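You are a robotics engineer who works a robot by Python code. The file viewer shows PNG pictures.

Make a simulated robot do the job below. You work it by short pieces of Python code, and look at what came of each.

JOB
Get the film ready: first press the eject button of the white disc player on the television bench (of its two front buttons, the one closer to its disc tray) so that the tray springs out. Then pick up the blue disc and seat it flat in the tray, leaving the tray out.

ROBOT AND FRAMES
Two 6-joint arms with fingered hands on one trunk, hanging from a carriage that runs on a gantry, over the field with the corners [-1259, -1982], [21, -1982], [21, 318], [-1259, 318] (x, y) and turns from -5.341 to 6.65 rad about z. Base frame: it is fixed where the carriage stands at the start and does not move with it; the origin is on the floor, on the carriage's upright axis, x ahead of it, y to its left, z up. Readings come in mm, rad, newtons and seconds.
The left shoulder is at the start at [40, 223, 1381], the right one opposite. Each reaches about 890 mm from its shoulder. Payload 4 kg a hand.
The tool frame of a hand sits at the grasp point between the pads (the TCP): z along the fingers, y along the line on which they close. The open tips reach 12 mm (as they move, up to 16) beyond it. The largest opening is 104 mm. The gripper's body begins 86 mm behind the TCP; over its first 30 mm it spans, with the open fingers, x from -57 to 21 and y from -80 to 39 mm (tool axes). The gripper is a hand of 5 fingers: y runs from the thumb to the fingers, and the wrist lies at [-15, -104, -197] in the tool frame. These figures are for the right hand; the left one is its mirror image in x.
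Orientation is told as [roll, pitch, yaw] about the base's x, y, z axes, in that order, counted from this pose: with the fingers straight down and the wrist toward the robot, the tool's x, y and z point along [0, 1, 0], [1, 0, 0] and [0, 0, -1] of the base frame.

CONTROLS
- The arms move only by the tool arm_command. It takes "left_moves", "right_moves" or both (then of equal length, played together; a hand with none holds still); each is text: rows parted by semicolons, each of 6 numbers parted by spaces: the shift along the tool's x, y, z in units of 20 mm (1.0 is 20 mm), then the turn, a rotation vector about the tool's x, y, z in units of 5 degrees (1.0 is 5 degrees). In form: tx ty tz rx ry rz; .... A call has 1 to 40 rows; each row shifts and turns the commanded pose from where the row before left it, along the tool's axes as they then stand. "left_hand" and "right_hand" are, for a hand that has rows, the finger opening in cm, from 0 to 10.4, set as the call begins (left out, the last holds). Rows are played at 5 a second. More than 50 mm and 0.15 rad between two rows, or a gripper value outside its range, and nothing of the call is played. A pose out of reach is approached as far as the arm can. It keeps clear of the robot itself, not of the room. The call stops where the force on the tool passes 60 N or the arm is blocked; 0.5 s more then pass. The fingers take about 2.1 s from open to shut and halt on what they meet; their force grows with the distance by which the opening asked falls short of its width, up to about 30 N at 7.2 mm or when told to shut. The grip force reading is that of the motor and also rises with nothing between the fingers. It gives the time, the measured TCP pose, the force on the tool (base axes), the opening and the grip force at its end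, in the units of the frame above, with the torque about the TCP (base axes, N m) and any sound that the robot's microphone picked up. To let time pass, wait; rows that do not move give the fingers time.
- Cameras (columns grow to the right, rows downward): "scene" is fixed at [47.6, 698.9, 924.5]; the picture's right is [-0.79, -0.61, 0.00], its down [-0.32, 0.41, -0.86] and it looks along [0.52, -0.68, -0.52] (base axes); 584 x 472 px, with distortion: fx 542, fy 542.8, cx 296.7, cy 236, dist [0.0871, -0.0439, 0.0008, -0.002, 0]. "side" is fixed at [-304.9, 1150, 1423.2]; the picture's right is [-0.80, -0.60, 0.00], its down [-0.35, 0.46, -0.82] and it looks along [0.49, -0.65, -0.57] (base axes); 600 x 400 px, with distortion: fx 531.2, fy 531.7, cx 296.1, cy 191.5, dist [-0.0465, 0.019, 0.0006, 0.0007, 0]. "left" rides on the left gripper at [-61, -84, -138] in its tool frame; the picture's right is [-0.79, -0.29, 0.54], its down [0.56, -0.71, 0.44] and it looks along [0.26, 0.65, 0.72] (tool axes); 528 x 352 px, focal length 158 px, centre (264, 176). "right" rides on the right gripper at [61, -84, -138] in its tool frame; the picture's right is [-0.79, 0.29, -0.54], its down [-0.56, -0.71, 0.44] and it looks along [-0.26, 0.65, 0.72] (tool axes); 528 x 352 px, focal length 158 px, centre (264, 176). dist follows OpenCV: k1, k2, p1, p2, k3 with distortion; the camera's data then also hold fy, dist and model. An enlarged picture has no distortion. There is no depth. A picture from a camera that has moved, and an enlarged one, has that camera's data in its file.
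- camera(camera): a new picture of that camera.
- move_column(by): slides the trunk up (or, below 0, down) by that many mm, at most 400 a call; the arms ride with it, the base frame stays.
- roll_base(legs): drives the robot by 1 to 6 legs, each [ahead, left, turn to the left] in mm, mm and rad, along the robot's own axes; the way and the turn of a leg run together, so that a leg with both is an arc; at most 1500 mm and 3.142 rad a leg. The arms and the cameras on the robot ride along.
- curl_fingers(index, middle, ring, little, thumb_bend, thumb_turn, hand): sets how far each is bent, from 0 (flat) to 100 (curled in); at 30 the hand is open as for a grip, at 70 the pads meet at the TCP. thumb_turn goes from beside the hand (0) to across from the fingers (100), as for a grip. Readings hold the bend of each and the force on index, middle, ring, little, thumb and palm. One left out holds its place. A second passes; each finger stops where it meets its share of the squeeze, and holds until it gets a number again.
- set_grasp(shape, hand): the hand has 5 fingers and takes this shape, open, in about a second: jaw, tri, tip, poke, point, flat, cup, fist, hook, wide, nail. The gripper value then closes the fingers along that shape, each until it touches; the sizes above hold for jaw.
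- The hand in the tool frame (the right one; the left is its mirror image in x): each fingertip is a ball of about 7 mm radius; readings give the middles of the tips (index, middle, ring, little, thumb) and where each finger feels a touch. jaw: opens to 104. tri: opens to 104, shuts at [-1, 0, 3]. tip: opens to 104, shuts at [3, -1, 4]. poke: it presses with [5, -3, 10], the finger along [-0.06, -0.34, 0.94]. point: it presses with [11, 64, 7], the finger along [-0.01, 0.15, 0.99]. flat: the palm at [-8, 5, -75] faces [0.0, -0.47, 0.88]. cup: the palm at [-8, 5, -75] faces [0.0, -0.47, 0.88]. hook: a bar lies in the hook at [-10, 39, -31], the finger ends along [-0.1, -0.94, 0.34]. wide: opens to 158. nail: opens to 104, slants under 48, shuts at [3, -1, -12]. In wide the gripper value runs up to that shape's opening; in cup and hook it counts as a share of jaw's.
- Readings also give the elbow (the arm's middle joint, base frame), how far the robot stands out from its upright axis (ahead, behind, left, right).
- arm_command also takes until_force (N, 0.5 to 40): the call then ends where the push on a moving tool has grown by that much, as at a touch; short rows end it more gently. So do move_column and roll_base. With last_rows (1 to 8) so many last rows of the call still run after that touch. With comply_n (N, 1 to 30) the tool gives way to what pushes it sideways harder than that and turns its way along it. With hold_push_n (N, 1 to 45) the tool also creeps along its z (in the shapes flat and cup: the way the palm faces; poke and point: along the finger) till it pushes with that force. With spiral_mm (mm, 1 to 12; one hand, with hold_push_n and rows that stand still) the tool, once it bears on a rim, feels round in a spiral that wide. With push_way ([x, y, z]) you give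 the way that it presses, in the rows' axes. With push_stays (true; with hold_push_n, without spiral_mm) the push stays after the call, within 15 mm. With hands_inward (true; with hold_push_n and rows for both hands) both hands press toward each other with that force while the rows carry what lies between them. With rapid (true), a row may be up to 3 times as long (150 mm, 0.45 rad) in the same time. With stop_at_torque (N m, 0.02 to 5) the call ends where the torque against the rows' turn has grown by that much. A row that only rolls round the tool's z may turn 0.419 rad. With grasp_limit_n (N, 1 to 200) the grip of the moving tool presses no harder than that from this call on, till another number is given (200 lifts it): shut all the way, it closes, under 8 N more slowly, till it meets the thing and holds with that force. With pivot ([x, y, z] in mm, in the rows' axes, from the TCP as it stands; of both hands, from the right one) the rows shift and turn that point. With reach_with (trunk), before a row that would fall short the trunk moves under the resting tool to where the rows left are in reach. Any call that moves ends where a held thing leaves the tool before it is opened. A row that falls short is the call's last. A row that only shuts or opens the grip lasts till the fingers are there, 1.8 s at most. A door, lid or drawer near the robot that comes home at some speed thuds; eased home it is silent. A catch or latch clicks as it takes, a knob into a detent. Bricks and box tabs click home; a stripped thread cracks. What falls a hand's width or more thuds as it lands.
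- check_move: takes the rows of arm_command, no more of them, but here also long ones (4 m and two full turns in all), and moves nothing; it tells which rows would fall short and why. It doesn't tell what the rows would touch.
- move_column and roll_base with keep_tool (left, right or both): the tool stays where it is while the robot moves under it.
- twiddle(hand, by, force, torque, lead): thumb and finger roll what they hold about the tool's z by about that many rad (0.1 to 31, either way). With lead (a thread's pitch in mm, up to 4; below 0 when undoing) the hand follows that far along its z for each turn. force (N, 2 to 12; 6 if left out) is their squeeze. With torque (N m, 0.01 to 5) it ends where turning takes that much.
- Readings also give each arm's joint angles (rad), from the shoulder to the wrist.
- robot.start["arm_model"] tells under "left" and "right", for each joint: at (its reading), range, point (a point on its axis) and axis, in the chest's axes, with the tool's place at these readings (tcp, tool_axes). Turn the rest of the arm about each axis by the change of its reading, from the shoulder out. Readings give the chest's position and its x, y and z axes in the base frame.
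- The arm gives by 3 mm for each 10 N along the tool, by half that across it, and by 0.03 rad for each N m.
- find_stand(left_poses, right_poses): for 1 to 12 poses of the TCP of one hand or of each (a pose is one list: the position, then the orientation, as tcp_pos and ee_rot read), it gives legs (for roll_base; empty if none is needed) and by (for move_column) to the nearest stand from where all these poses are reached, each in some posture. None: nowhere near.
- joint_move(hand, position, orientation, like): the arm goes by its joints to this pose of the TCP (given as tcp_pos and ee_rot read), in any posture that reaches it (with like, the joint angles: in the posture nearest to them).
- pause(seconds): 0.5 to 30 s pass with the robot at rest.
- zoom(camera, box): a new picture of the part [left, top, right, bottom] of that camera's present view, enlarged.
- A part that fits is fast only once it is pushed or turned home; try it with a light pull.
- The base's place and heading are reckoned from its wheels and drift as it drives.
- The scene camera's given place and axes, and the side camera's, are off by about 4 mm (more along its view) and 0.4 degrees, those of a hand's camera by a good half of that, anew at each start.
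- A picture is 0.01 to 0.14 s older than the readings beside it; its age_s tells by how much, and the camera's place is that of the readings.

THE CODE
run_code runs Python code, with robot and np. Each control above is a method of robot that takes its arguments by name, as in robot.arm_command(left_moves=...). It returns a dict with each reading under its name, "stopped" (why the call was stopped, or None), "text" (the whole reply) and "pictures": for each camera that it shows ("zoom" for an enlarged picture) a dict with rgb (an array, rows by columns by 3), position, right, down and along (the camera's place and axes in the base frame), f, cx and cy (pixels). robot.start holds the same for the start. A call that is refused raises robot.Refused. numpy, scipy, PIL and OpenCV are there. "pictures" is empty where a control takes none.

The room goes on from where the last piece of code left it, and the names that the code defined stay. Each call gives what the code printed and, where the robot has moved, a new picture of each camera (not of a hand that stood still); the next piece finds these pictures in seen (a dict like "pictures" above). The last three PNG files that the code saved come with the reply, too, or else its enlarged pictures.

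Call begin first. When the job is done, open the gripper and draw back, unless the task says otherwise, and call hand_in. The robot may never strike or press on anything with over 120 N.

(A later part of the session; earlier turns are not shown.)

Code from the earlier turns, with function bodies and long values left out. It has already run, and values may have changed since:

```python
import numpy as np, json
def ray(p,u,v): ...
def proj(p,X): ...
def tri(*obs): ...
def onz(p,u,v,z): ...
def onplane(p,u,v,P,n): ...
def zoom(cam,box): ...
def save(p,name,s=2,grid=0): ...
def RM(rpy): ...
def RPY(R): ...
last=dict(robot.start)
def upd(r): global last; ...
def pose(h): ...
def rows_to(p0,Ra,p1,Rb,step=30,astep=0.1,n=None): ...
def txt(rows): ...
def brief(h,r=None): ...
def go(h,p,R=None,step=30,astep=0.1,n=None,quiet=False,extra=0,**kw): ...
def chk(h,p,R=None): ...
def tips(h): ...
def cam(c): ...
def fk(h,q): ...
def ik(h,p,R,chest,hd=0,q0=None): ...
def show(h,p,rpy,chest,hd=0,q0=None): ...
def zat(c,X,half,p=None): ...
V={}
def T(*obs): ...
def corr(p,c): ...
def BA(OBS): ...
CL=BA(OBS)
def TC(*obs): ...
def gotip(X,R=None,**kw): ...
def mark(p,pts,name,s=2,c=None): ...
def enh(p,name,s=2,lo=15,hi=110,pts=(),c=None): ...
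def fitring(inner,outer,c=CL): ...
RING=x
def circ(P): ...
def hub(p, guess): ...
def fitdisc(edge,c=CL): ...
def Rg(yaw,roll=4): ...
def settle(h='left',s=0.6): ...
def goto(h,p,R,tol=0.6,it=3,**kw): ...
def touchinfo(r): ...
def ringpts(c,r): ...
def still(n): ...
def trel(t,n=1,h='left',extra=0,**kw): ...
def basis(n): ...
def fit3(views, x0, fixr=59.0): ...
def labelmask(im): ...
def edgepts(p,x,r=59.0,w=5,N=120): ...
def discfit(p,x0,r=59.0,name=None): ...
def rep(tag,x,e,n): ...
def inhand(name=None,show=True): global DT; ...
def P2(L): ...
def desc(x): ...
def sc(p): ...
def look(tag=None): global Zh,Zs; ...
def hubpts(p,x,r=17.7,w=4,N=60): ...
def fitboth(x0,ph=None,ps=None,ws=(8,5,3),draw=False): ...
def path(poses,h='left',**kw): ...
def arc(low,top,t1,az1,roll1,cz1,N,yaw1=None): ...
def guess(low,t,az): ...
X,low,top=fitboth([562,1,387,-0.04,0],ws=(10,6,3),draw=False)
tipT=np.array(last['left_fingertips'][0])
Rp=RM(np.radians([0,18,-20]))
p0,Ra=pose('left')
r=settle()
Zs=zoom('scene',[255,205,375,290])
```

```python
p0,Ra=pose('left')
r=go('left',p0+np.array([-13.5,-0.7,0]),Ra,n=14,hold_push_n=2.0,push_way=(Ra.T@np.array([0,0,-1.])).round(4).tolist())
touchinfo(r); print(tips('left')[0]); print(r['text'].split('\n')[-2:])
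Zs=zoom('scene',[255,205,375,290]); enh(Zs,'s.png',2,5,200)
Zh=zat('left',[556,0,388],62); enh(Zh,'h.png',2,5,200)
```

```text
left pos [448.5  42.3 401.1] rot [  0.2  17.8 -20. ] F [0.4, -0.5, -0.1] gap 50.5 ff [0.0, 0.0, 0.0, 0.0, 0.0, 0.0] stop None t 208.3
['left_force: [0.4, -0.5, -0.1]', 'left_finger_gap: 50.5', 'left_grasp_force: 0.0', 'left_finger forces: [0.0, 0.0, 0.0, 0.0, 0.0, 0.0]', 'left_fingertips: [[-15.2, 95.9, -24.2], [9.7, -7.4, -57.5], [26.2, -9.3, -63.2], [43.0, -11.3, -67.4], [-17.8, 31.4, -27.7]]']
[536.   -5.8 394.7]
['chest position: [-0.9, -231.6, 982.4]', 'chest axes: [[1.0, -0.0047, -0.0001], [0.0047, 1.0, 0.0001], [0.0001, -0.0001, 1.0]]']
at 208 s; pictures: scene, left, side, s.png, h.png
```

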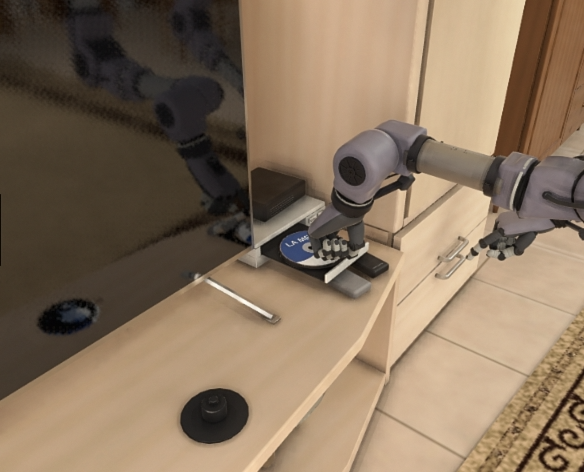

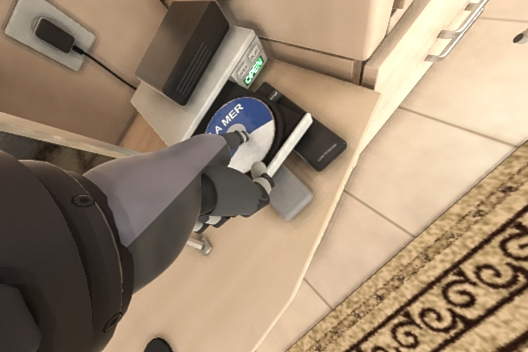

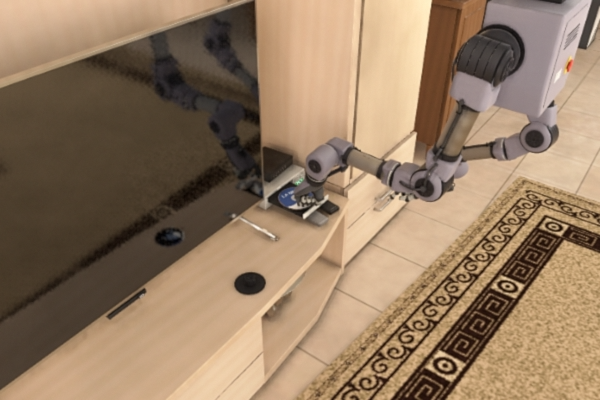

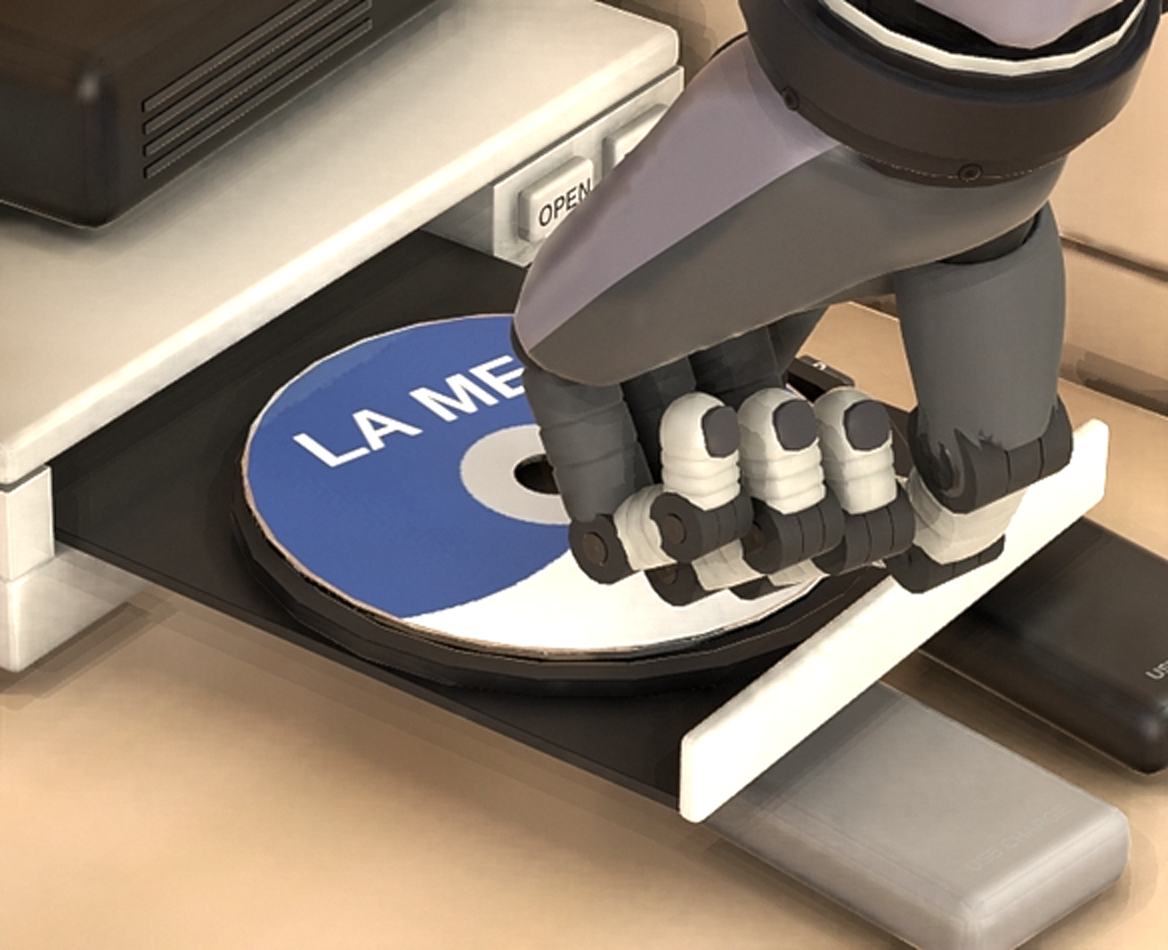

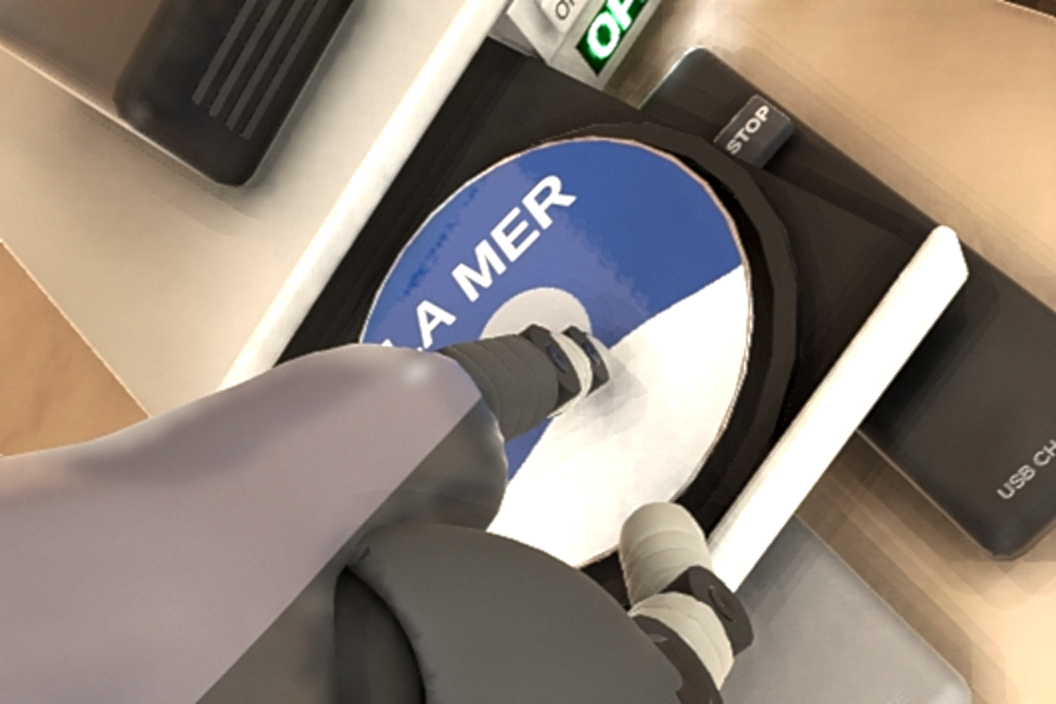

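```python
p0,Ra=pose('left')
r=go('left',p0+np.array([0,0,30]),Ra,step=8)
r=go('left',[490,85,465],[0,15,-10],step=15,astep=0.07); settle()
Zh=zat('left',[556,0,388],62); V[30]=Zh
Zs=zoom('scene',[255,205,375,290]); enh(Zs,'s.png',2,5,200)
X,low,top=fitboth([560,0,386,-0.05,0],ws=(8,5,3))
rep('hand only',*discfit(corr(Zh,CL),X)); rep('scene only',*discfit(sc(Zs),X))
enh(Zh,'h.png',2,5,160,ringpts(RING,60.8),CL)
print(last['left_fingertips'],last['left_bend'])
```

```text
left pos [449.5  41.8 428.9] rot [  0.2  17.8 -20. ] F [-0.5, -0.6, 0.5] gap 44.3 ff [0.0, 0.1, 0.0, 0.0, 0.1, 0.1] stop None t 209.6
left pos [489.2  85.5 466.5] rot [  0.1  15.1 -10.1] F [0.3, 0.5, -0.3] gap 45.9 ff [0.0, 0.0, 0.0, 0.1, 0.0, 0.0] stop None t 211.2
n [118, 52, 120, 51] rms 0.75
centre [558.6   0.2 388.9] tilt 2.1 downhill az -138.0 low [514.  -39.9 386.7]
top [603.1  40.3 391.2] top in tool [-24.2 135.5  41.4] centre in tool [-71.6 100.5  53. ]
hand only [561.6  -0.3 382. ] tilt deg [-2.7 -0.1] rms 0.23 120
scene only [566.6 -11.  380.4] tilt deg [-2.3 -0.9] rms 0.24 120
[[-14.7, 91.4, -17.8], [9.7, -7.4, -57.5], [26.2, -9.3, -63.2], [43.0, -11.3, -67.4], [-17.8, 31.4, -27.7]] [5.0, 100.0, 100.0, 100.0, 99.0, 88.0]
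at 212 s; pictures: scene, left, side, s.png, h.png
```

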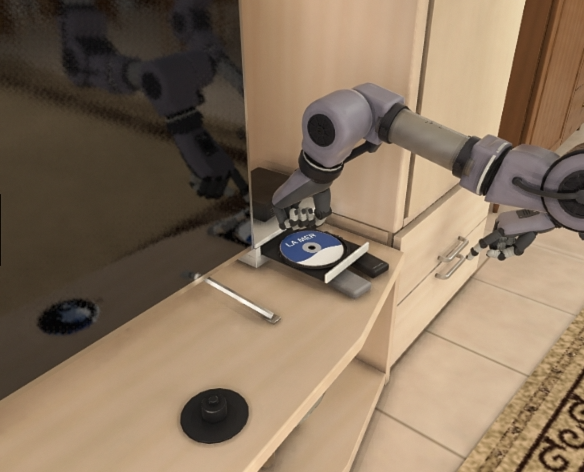

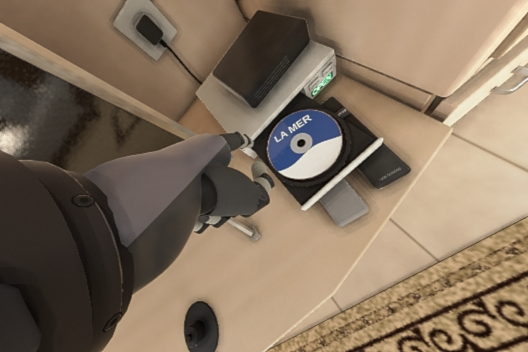

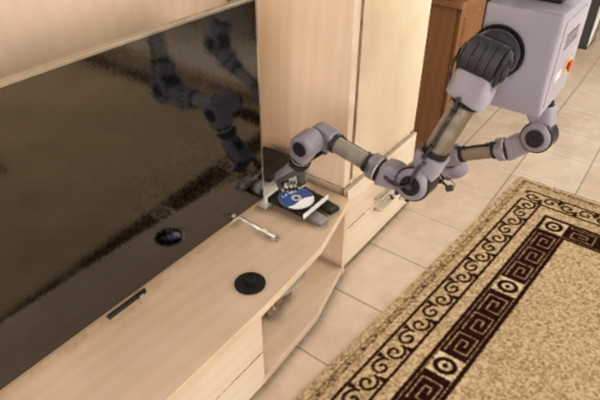

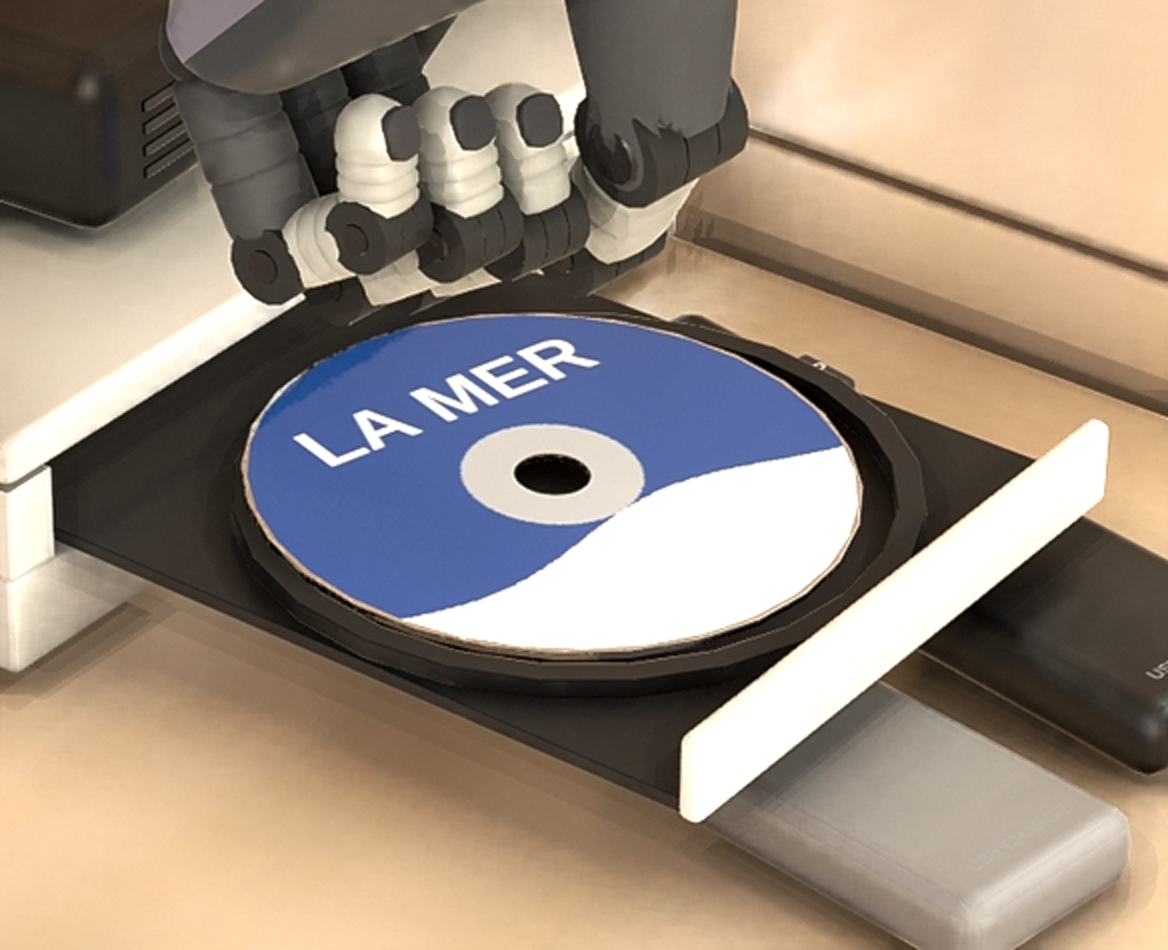

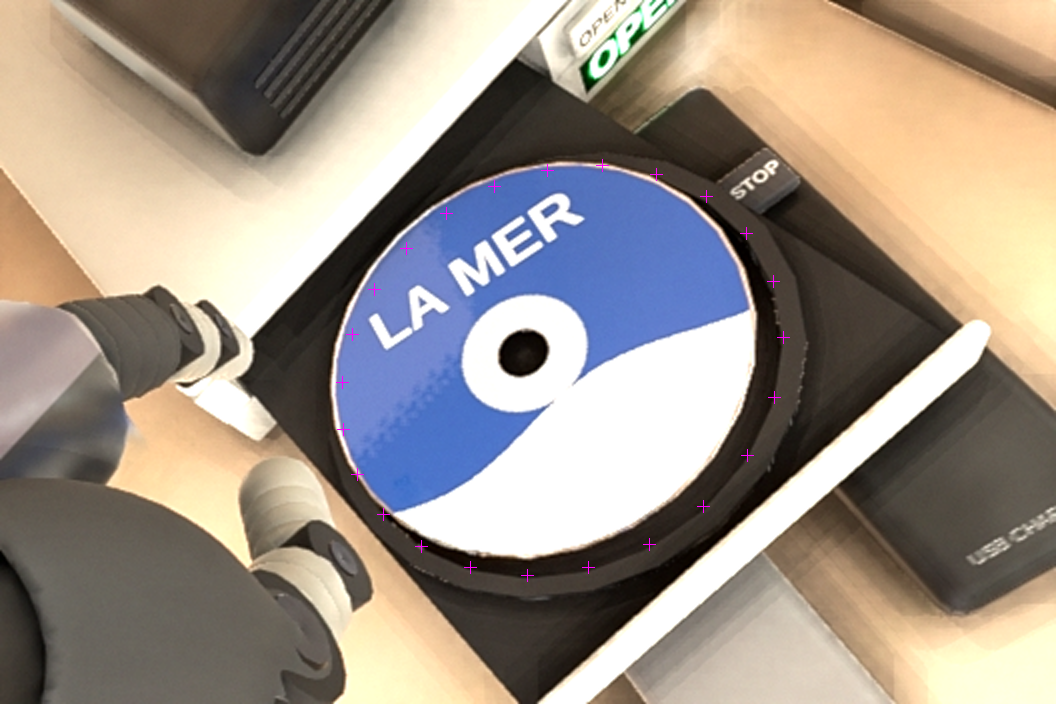

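```python
r=upd(robot.set_grasp(shape='point',hand='left')); settle(s=1.5)
print(last['left_fingertips'],last['left_bend'],last['left_shape'])
tipT=np.array(last['left_fingertips'][0])
Rp=RM(np.radians([0,-2,-20]))
r=chk('left',np.array([578,0,392])-Rp@tipT,Rp)
r=gotip([578,0,430],step=15,astep=0.07); settle()
r=gotip([578,0,402],step=6); settle(); print(tips('left')[0])
p0,Ra=pose('left')
r=go('left',p0+np.array([0,0,-11]),Ra,n=14,until_force=1.5); r=settle(); touchinfo(r); print(tips('left')[0])
Zs=zoom('scene',[255,205,375,290]); enh(Zs,'s.png',2,5,200)
```

```text
[[-10.8, 63.0, 0.4], [9.7, -7.4, -57.5], [26.2, -9.3, -63.2], [43.0, -11.3, -67.4], [-17.8, 31.4, -27.7]] [29.0, 100.0, 100.0, 100.0, 99.0, 88.0] point
every row is in reach
left fingertips at the last pose, as now bent (base frame): [[579.0, 0.0, 393.0], [518.0, 44.0, 448.0], [521.0, 60.0, 453.0], [525.0, 76.0, 457.0], [545.0, 4.0, 419.0]]
left pos [522.5  31.1 427.8] rot [ -0.1  -2.  -19.9] F [0.4, -0.9, -0.5] gap 0.0 ff [0.0, 0.1, 0.1, 0.1, 0.1, 0.0] stop None t 215.7
left pos [521.6  32.7 401.2] rot [  0.1  -1.9 -19.9] F [-0.4, 0.5, -0.1] gap 0.0 ff [0.0, 0.1, 0.1, 0.0, 0.0, 0.0] stop None t 217.7
[577.    1.3 402.9]
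left pos [524.5  32.8 392.2] rot [  0.1  -1.9 -19.8] F [-0.4, -0.8, 1.4] gap 0.0 ff [1.6, 0.0, 0.0, 0.1, 0.0, 0.0] stop stopped in row 13 (left hand): the force on the tool changed by as much as was asked; the commanded pose now lies on the row's line, as far along as the tool got t 221.4
['left_force: [0.6, -0.4, 2.0]', 'left_finger_gap: 0.0', 'left_grasp_force: 0.1', 'left_finger forces: [1.6, 0.0, 0.1, 0.0, 0.0, 0.0]', 'left_fingertips: [[-11.8, 63.7, -0.3], [9.7, -7.4, -57.5], [26.2, -9.3, -63.2], [43.0, -11.3, -67.4], [-17.8, 31.4, -27.7]]', 'left_touch: [[-10.3, 62.7, 4.8], -, -, -, -]']
[580.4   0.1 394.7]
at 222 s; pictures: scene, left, side, s.png
```

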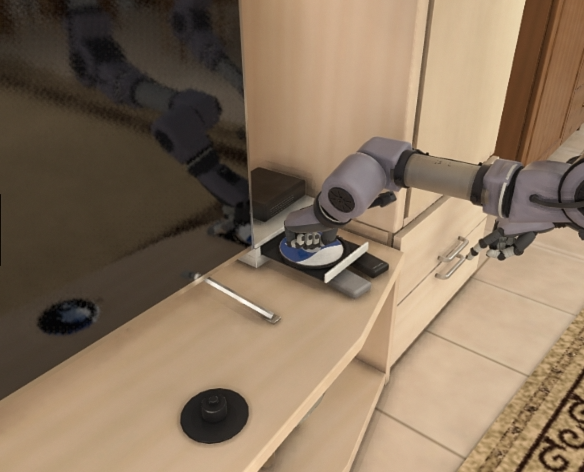

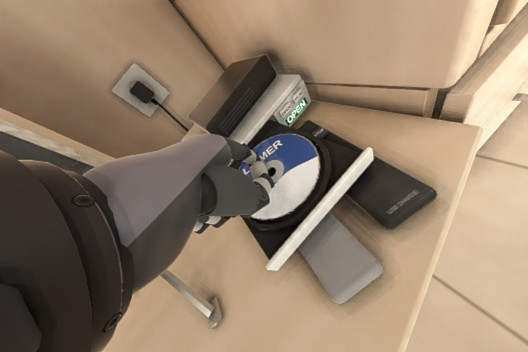

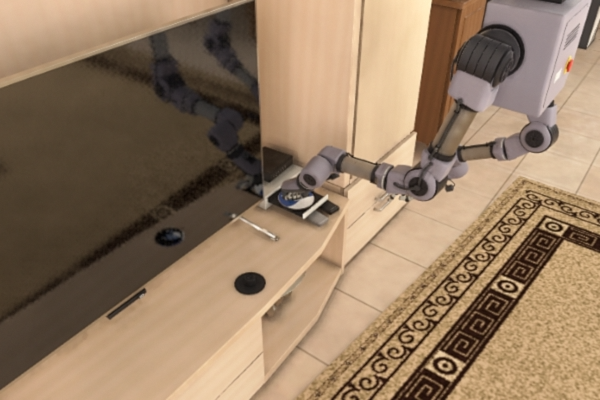

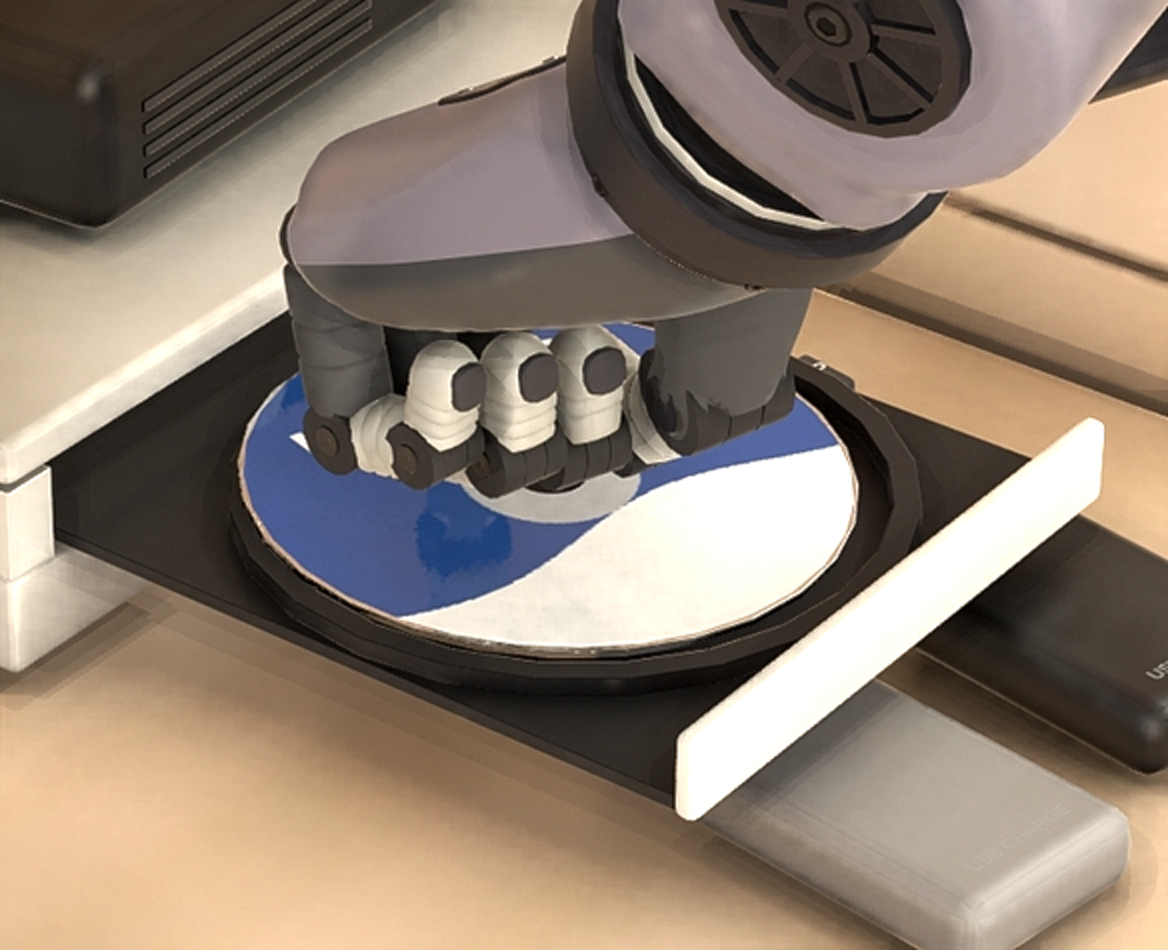

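```python
p0,Ra=pose('left')
r=go('left',p0+np.array([-11,-0.3,0]),Ra,n=14,extra=3,hold_push_n=2.0,push_way=(Ra.T@np.array([0,0,-1.])).round(4).tolist())
touchinfo(r); print(tips('left')[0])
Zs=zoom('scene',[255,205,375,290]); enh(Zs,'s.png',2,5,200)
Zh=zat('left',[556,0,388],62); enh(Zh,'h.png',2,5,200)
```

```text
left pos [514.1  33.5 391.3] rot [  0.1  -1.9 -19.8] F [-0.4, 0.3, 1.7] gap 96.1 ff [1.6, 0.0, 0.0, 0.0, 0.0, 0.0] stop None t 225.6
['left_force: [-0.4, 0.3, 1.7]', 'left_finger_gap: 96.1', 'left_grasp_force: 0.1', 'left_finger forces: [1.6, 0.0, 0.0, 0.0, 0.0, 0.0]', 'left_fingertips: [[-11.8, 63.7, -0.3], [9.7, -7.4, -57.5], [26.2, -9.3, -63.2], [43.0, -11.3, -67.4], [-17.8, 31.4, -27.7]]', 'left_touch: [[-11.5, 63.5, 5.6], -, -, -, -]']
[570.    0.9 393.7]
at 226 s; pictures: scene, left, side, s.png, h.png
```

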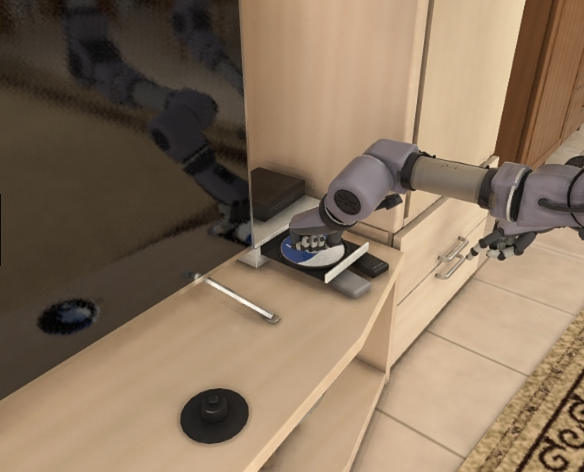

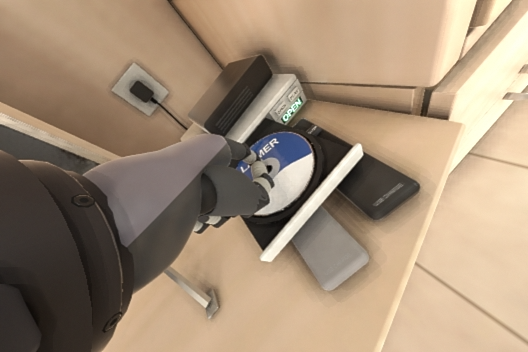

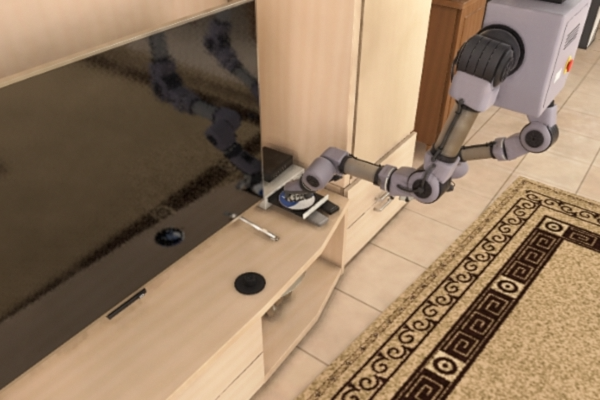

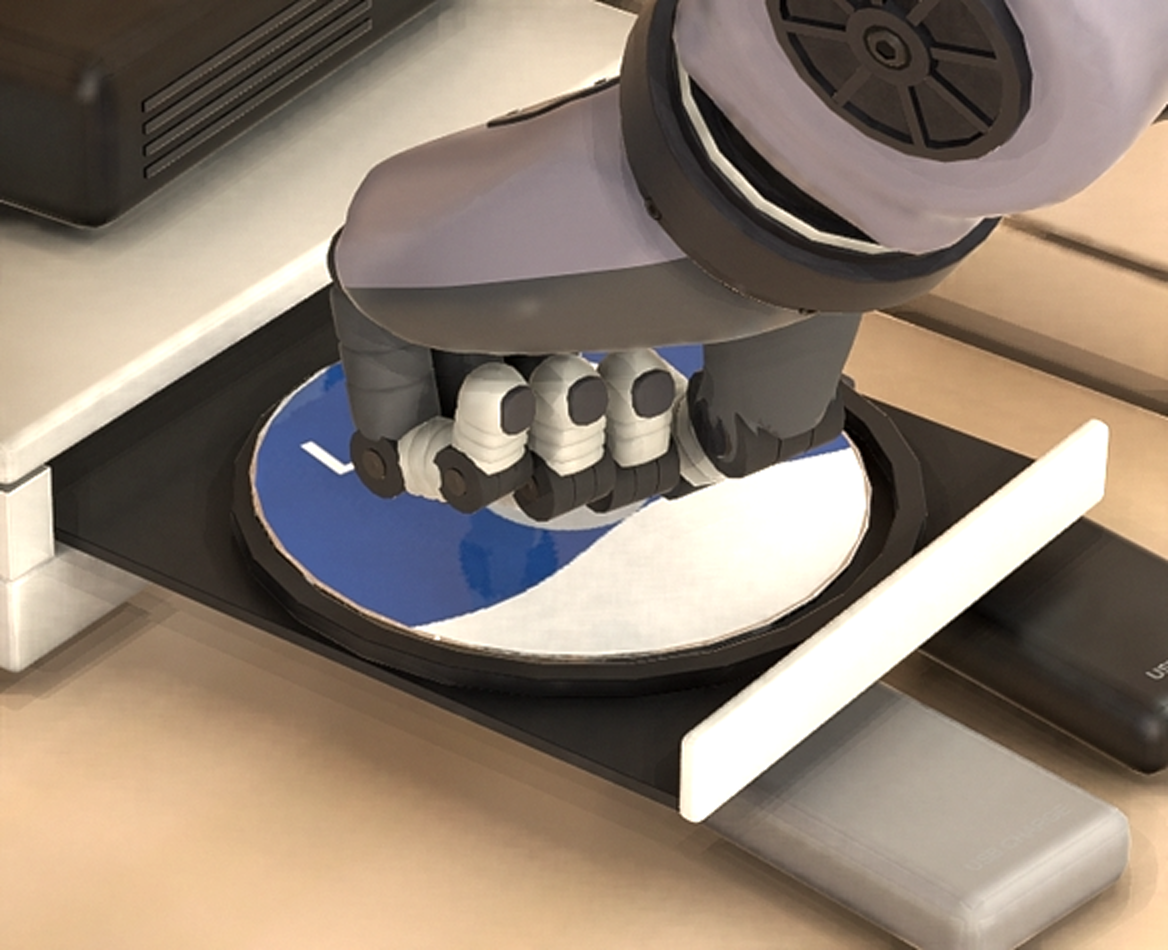

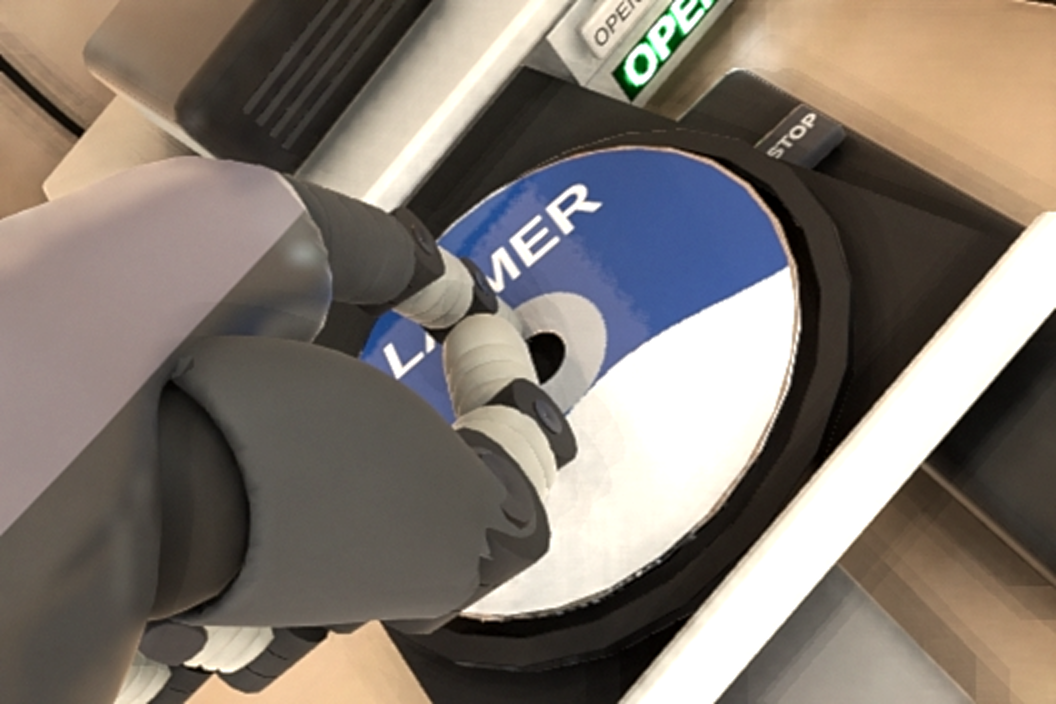

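```python
p0,Ra=pose('left')
r=go('left',p0+np.array([0,0,25]),Ra,step=6)
r=go('left',[490,95,470],[0,20,-10],step=15,astep=0.07); settle()
Zh=zat('left',[556,0,388],55); V[31]=Zh
Zs=zoom('scene',[268,218,362,278]); enh(Zs,'s.png',2,5,130)
X,low,top=fitboth([556,0,386,-0.03,0],ws=(8,5,3))
rep('hand only',*discfit(corr(Zh,CL),X)); rep('scene only',*discfit(sc(Zs),X))
enh(Zh,'h.png',2,5,130)
```

```text
left pos [511.3  31.2 415.5] rot [  0.1  -1.8 -19.9] F [0.3, 0.7, -0.4] gap 0.1 ff [0.0, 0.0, 0.1, 0.1, 0.1, 0.1] stop None t 227.0
left pos [492.   97.4 468.5] rot [ -0.2  19.9 -10. ] F [0.1, 0.2, 0.8] gap 0.1 ff [0.0, 0.0, 0.0, 0.1, 0.0, 0.0] stop None t 228.7
n [120, 50, 112, 52] rms 0.68
centre [557.   -0.1 388.2] tilt 1.4 downhill az -145.1 low [507.8 -34.5 386.7]
top [606.2  34.2 389.6] top in tool [-42.  142.6  32.7] centre in tool [-84.4 103.3  48.5]
hand only [559.3  -0.7 382.1] tilt deg [-2.1  0.3] rms 0.22 120
scene only [565.2 -11.6 379.4] tilt deg [-1.9 -0.2] rms 0.18 112
at 229 s; pictures: scene, left, side, s.png, h.png
```

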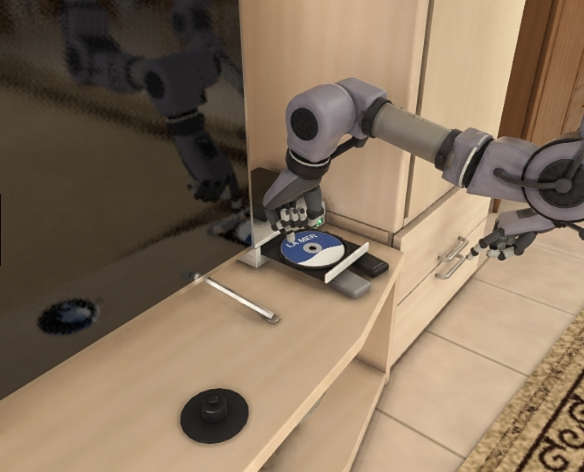

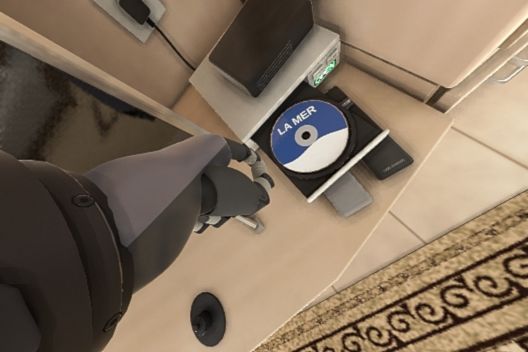

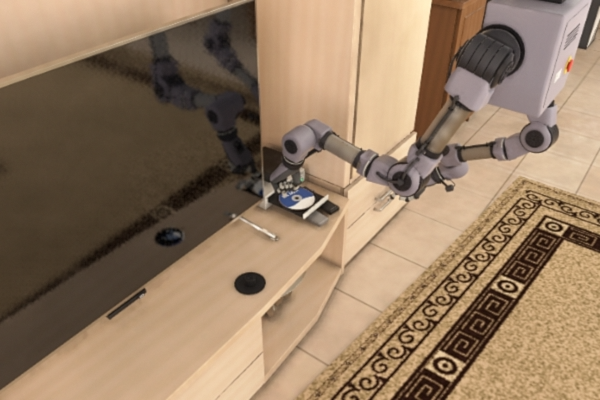

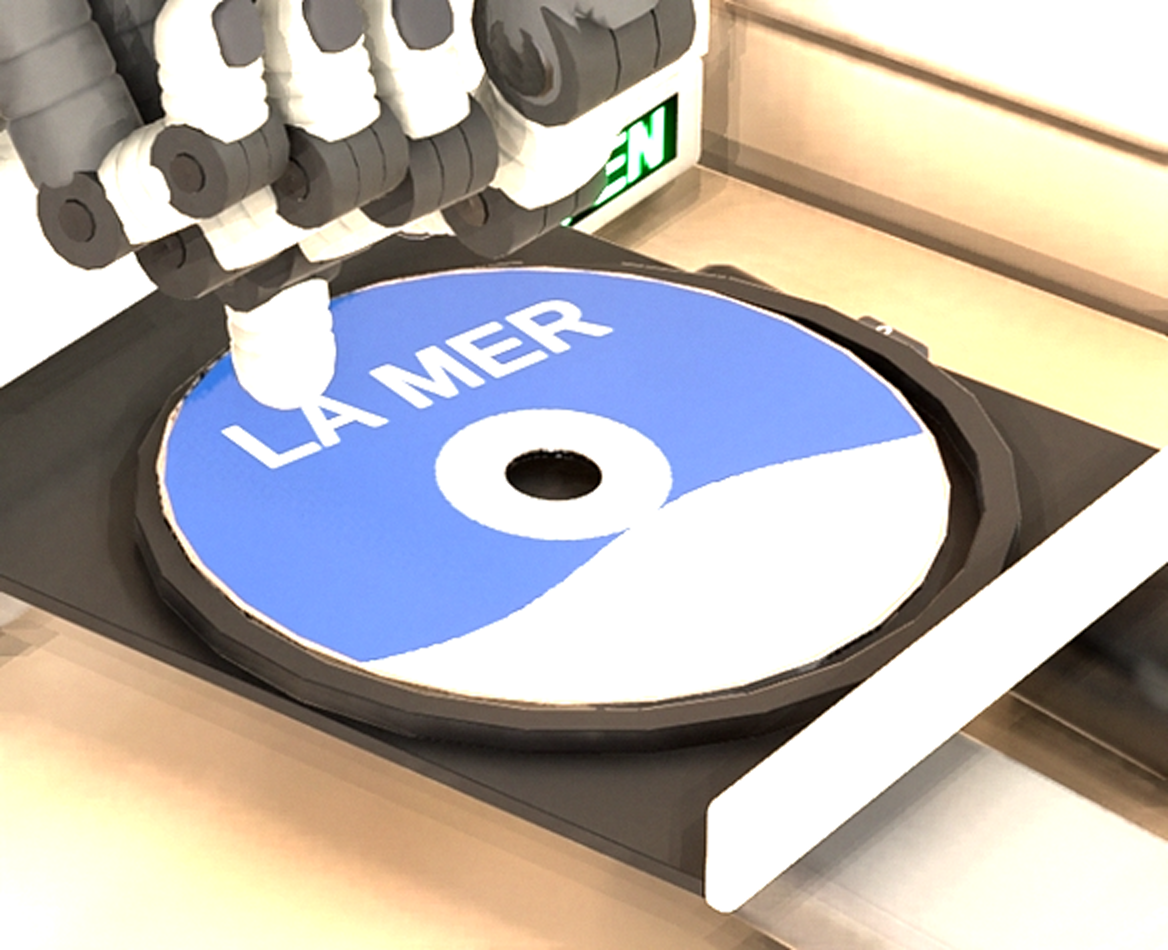

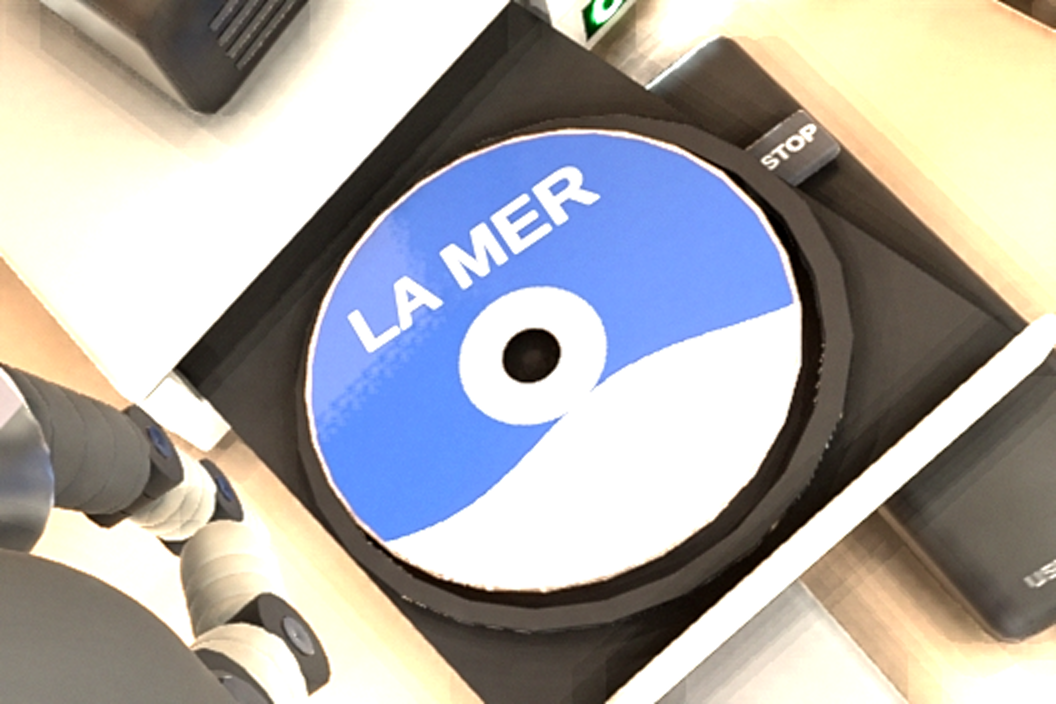

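```python
p=corr(Zh,CL); print('hole',onz(p,530.5/2,354.5/2,386.0))
ri=P2([(800,243),(822,310),(822,385),(795,455),(745,515),(680,562),(610,595),(535,609),(465,600),(405,572)])
print('ring inner',circ(np.array([onz(p,u,v,386.8) for u,v in ri])))
tipT=np.array(last['left_fingertips'][0]);print(tipT)
Rp=RM(np.radians([0,2,-20]))
r=gotip([557.5,-0.3,430],step=15,astep=0.07); settle()
r=gotip([557.5,-0.3,402],step=6); settle(); print(tips('left')[0])
Zh=zat('left',[556,0,388],30); mark(Zh,[tips('left')[0],tips('left')[0]*[1,1,0]+[0,0,386]],'h.png',2,CL)
```

```text
hole [557.6  -0.2 386. ]
ring inner [554.3  -0.2  61.1]
[-11.8  63.7  -0.3]
left pos [500.7  30.3 433. ] rot [  0.1   2.3 -20.2] F [0.6, 0.2, -0.3] gap 0.1 ff [0.0, 0.0, 0.1, 0.0, 0.1, 0.1] stop None t 231.0
left pos [503.8  35.2 402.9] rot [ -0.1   2.3 -20.2] F [-0.5, 0.4, -0.3] gap 0.1 ff [0.0, 0.0, 0.0, 0.0, 0.0, 0.0] stop None t 232.9
[559.6   1.9 400.9]
at 233 s; pictures: scene, left, side, h.png
```

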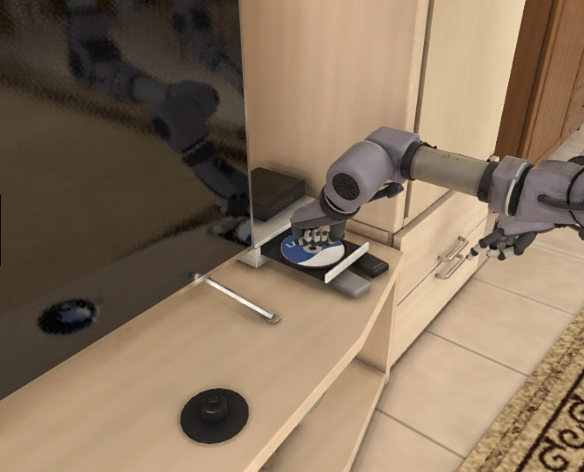

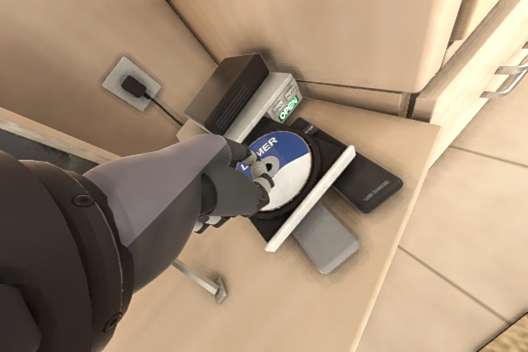

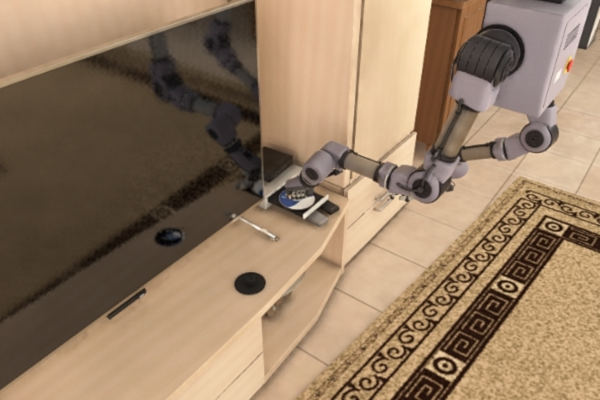

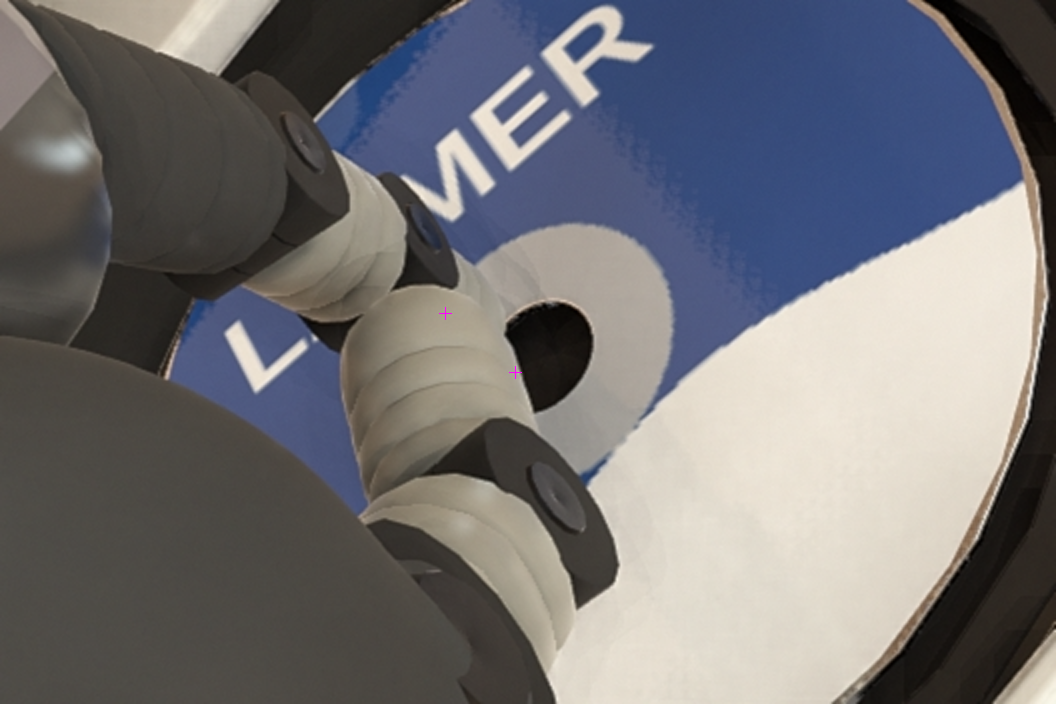

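```python
p=corr(Zh,CL); H=onz(p,543/2,357/2,386.0); print('hole',H)
dxy=H-tips('left')[0]; dxy[2]=0; dxy[0]-=0.5; print(dxy)
p0,Ra=pose('left')
r=go('left',p0+dxy,Ra,n=3); settle()
p0,Ra=pose('left')
r=go('left',p0+np.array([0,0,-14]),Ra,n=18,until_force=1.5); r=settle(); touchinfo(r); print(tips('left')[0])
Zh=zat('left',[556,0,388],45); enh(Zh,'h.png',2,5,200)
```

```text
hole [557.5  -1.5 386. ]
[-2.6 -3.4  0. ]
left pos [500.7  30.9 403.4] rot [ -0.1   2.3 -20.2] F [-0.4, -0.1, 0.3] gap 0.1 ff [0.0, 0.0, 0.1, 0.0, 0.0, 0.0] stop None t 234.3
left pos [500.2  30.9 391.2] rot [ -0.1   2.2 -20.1] F [0.3, 0.4, 0.7] gap 96.1 ff [0.9, 0.0, 0.0, 0.1, 0.0, 0.0] stop stopped in row 18 (left hand): the force on the tool changed by as much as was asked; the commanded pose now lies on the row's line, as far along as the tool got t 239.2
['left_force: [0.2, -0.7, 1.1]', 'left_finger_gap: 96.1', 'left_grasp_force: 0.1', 'left_finger forces: [0.8, 0.0, 0.0, 0.0, 0.1, 0.0]', 'left_fingertips: [[-11.8, 63.7, -0.3], [9.7, -7.4, -57.5], [26.2, -9.3, -63.2], [43.0, -11.3, -67.4], [-17.8, 31.4, -27.7]]', 'left_touch: [[-12.0, 63.3, 5.4], -, -, -, -]']
[556.   -2.  389.1]
at 240 s; pictures: scene, left, side, h.png
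```

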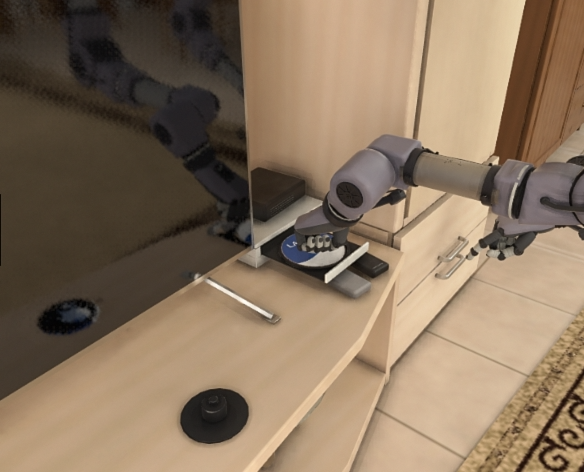

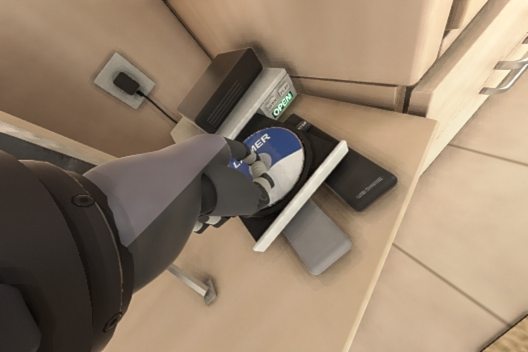

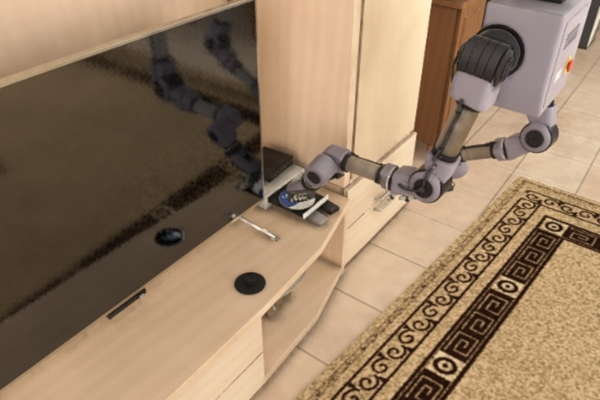

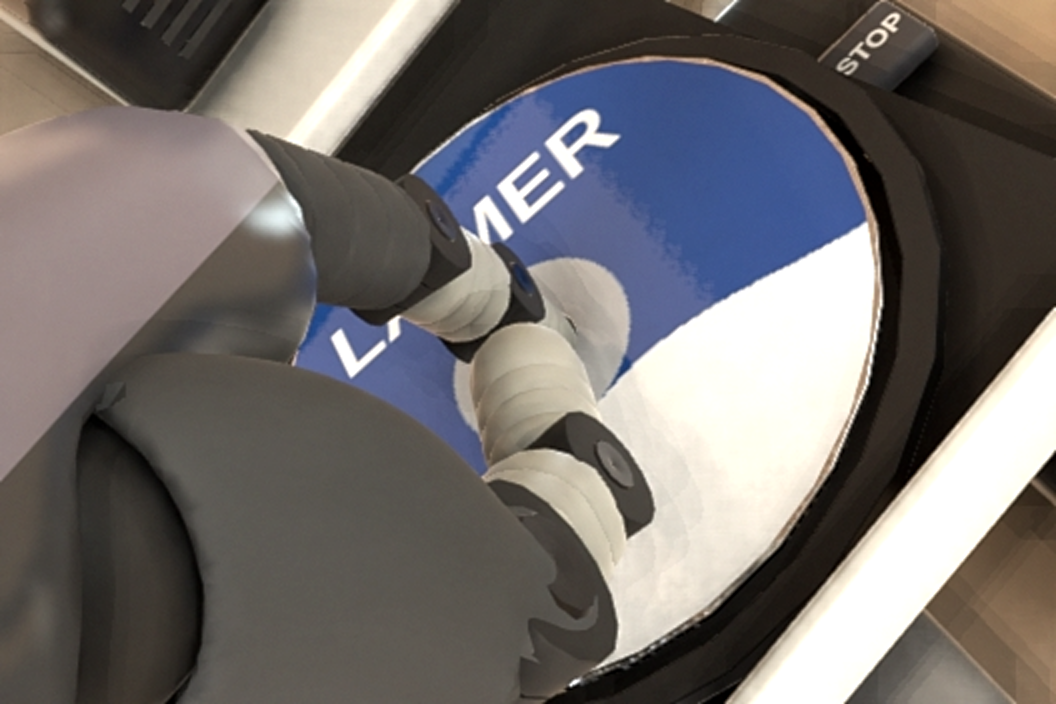

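```python
p0,Ra=pose('left')
r=go('left',p0+np.array([-6,0.5,0]),Ra,n=12,until_force=2.5); r=settle(); touchinfo(r); print(tips('left')[0])
Zs=zoom('scene',[268,218,362,278]); enh(Zs,'s.png',2,5,130)
Zh=zat('left',[556,0,388],45); enh(Zh,'h.png',2,5,200)
```

```text
left pos [494.7  32.1 392.1] rot [  0.1   2.2 -20.1] F [0.3, -0.4, 0.3] gap 96.1 ff [0.2, 0.1, 0.0, 0.0, 0.1, 0.0] stop None t 242.7
['left_force: [0.1, -0.1, -0.1]', 'left_finger_gap: 0.0', 'left_grasp_force: 0.1', 'left_finger forces: [0.1, 0.1, 0.1, 0.0, 0.0, 0.1]', 'left_fingertips: [[-11.7, 62.9, -1.2], [9.7, -7.4, -57.5], [26.2, -9.3, -63.2], [43.0, -11.3, -67.4], [-17.8, 31.4, -27.7]]']
[549.7  -0.5 390.9]
at 243 s; pictures: scene, left, side, s.png, h.png
```

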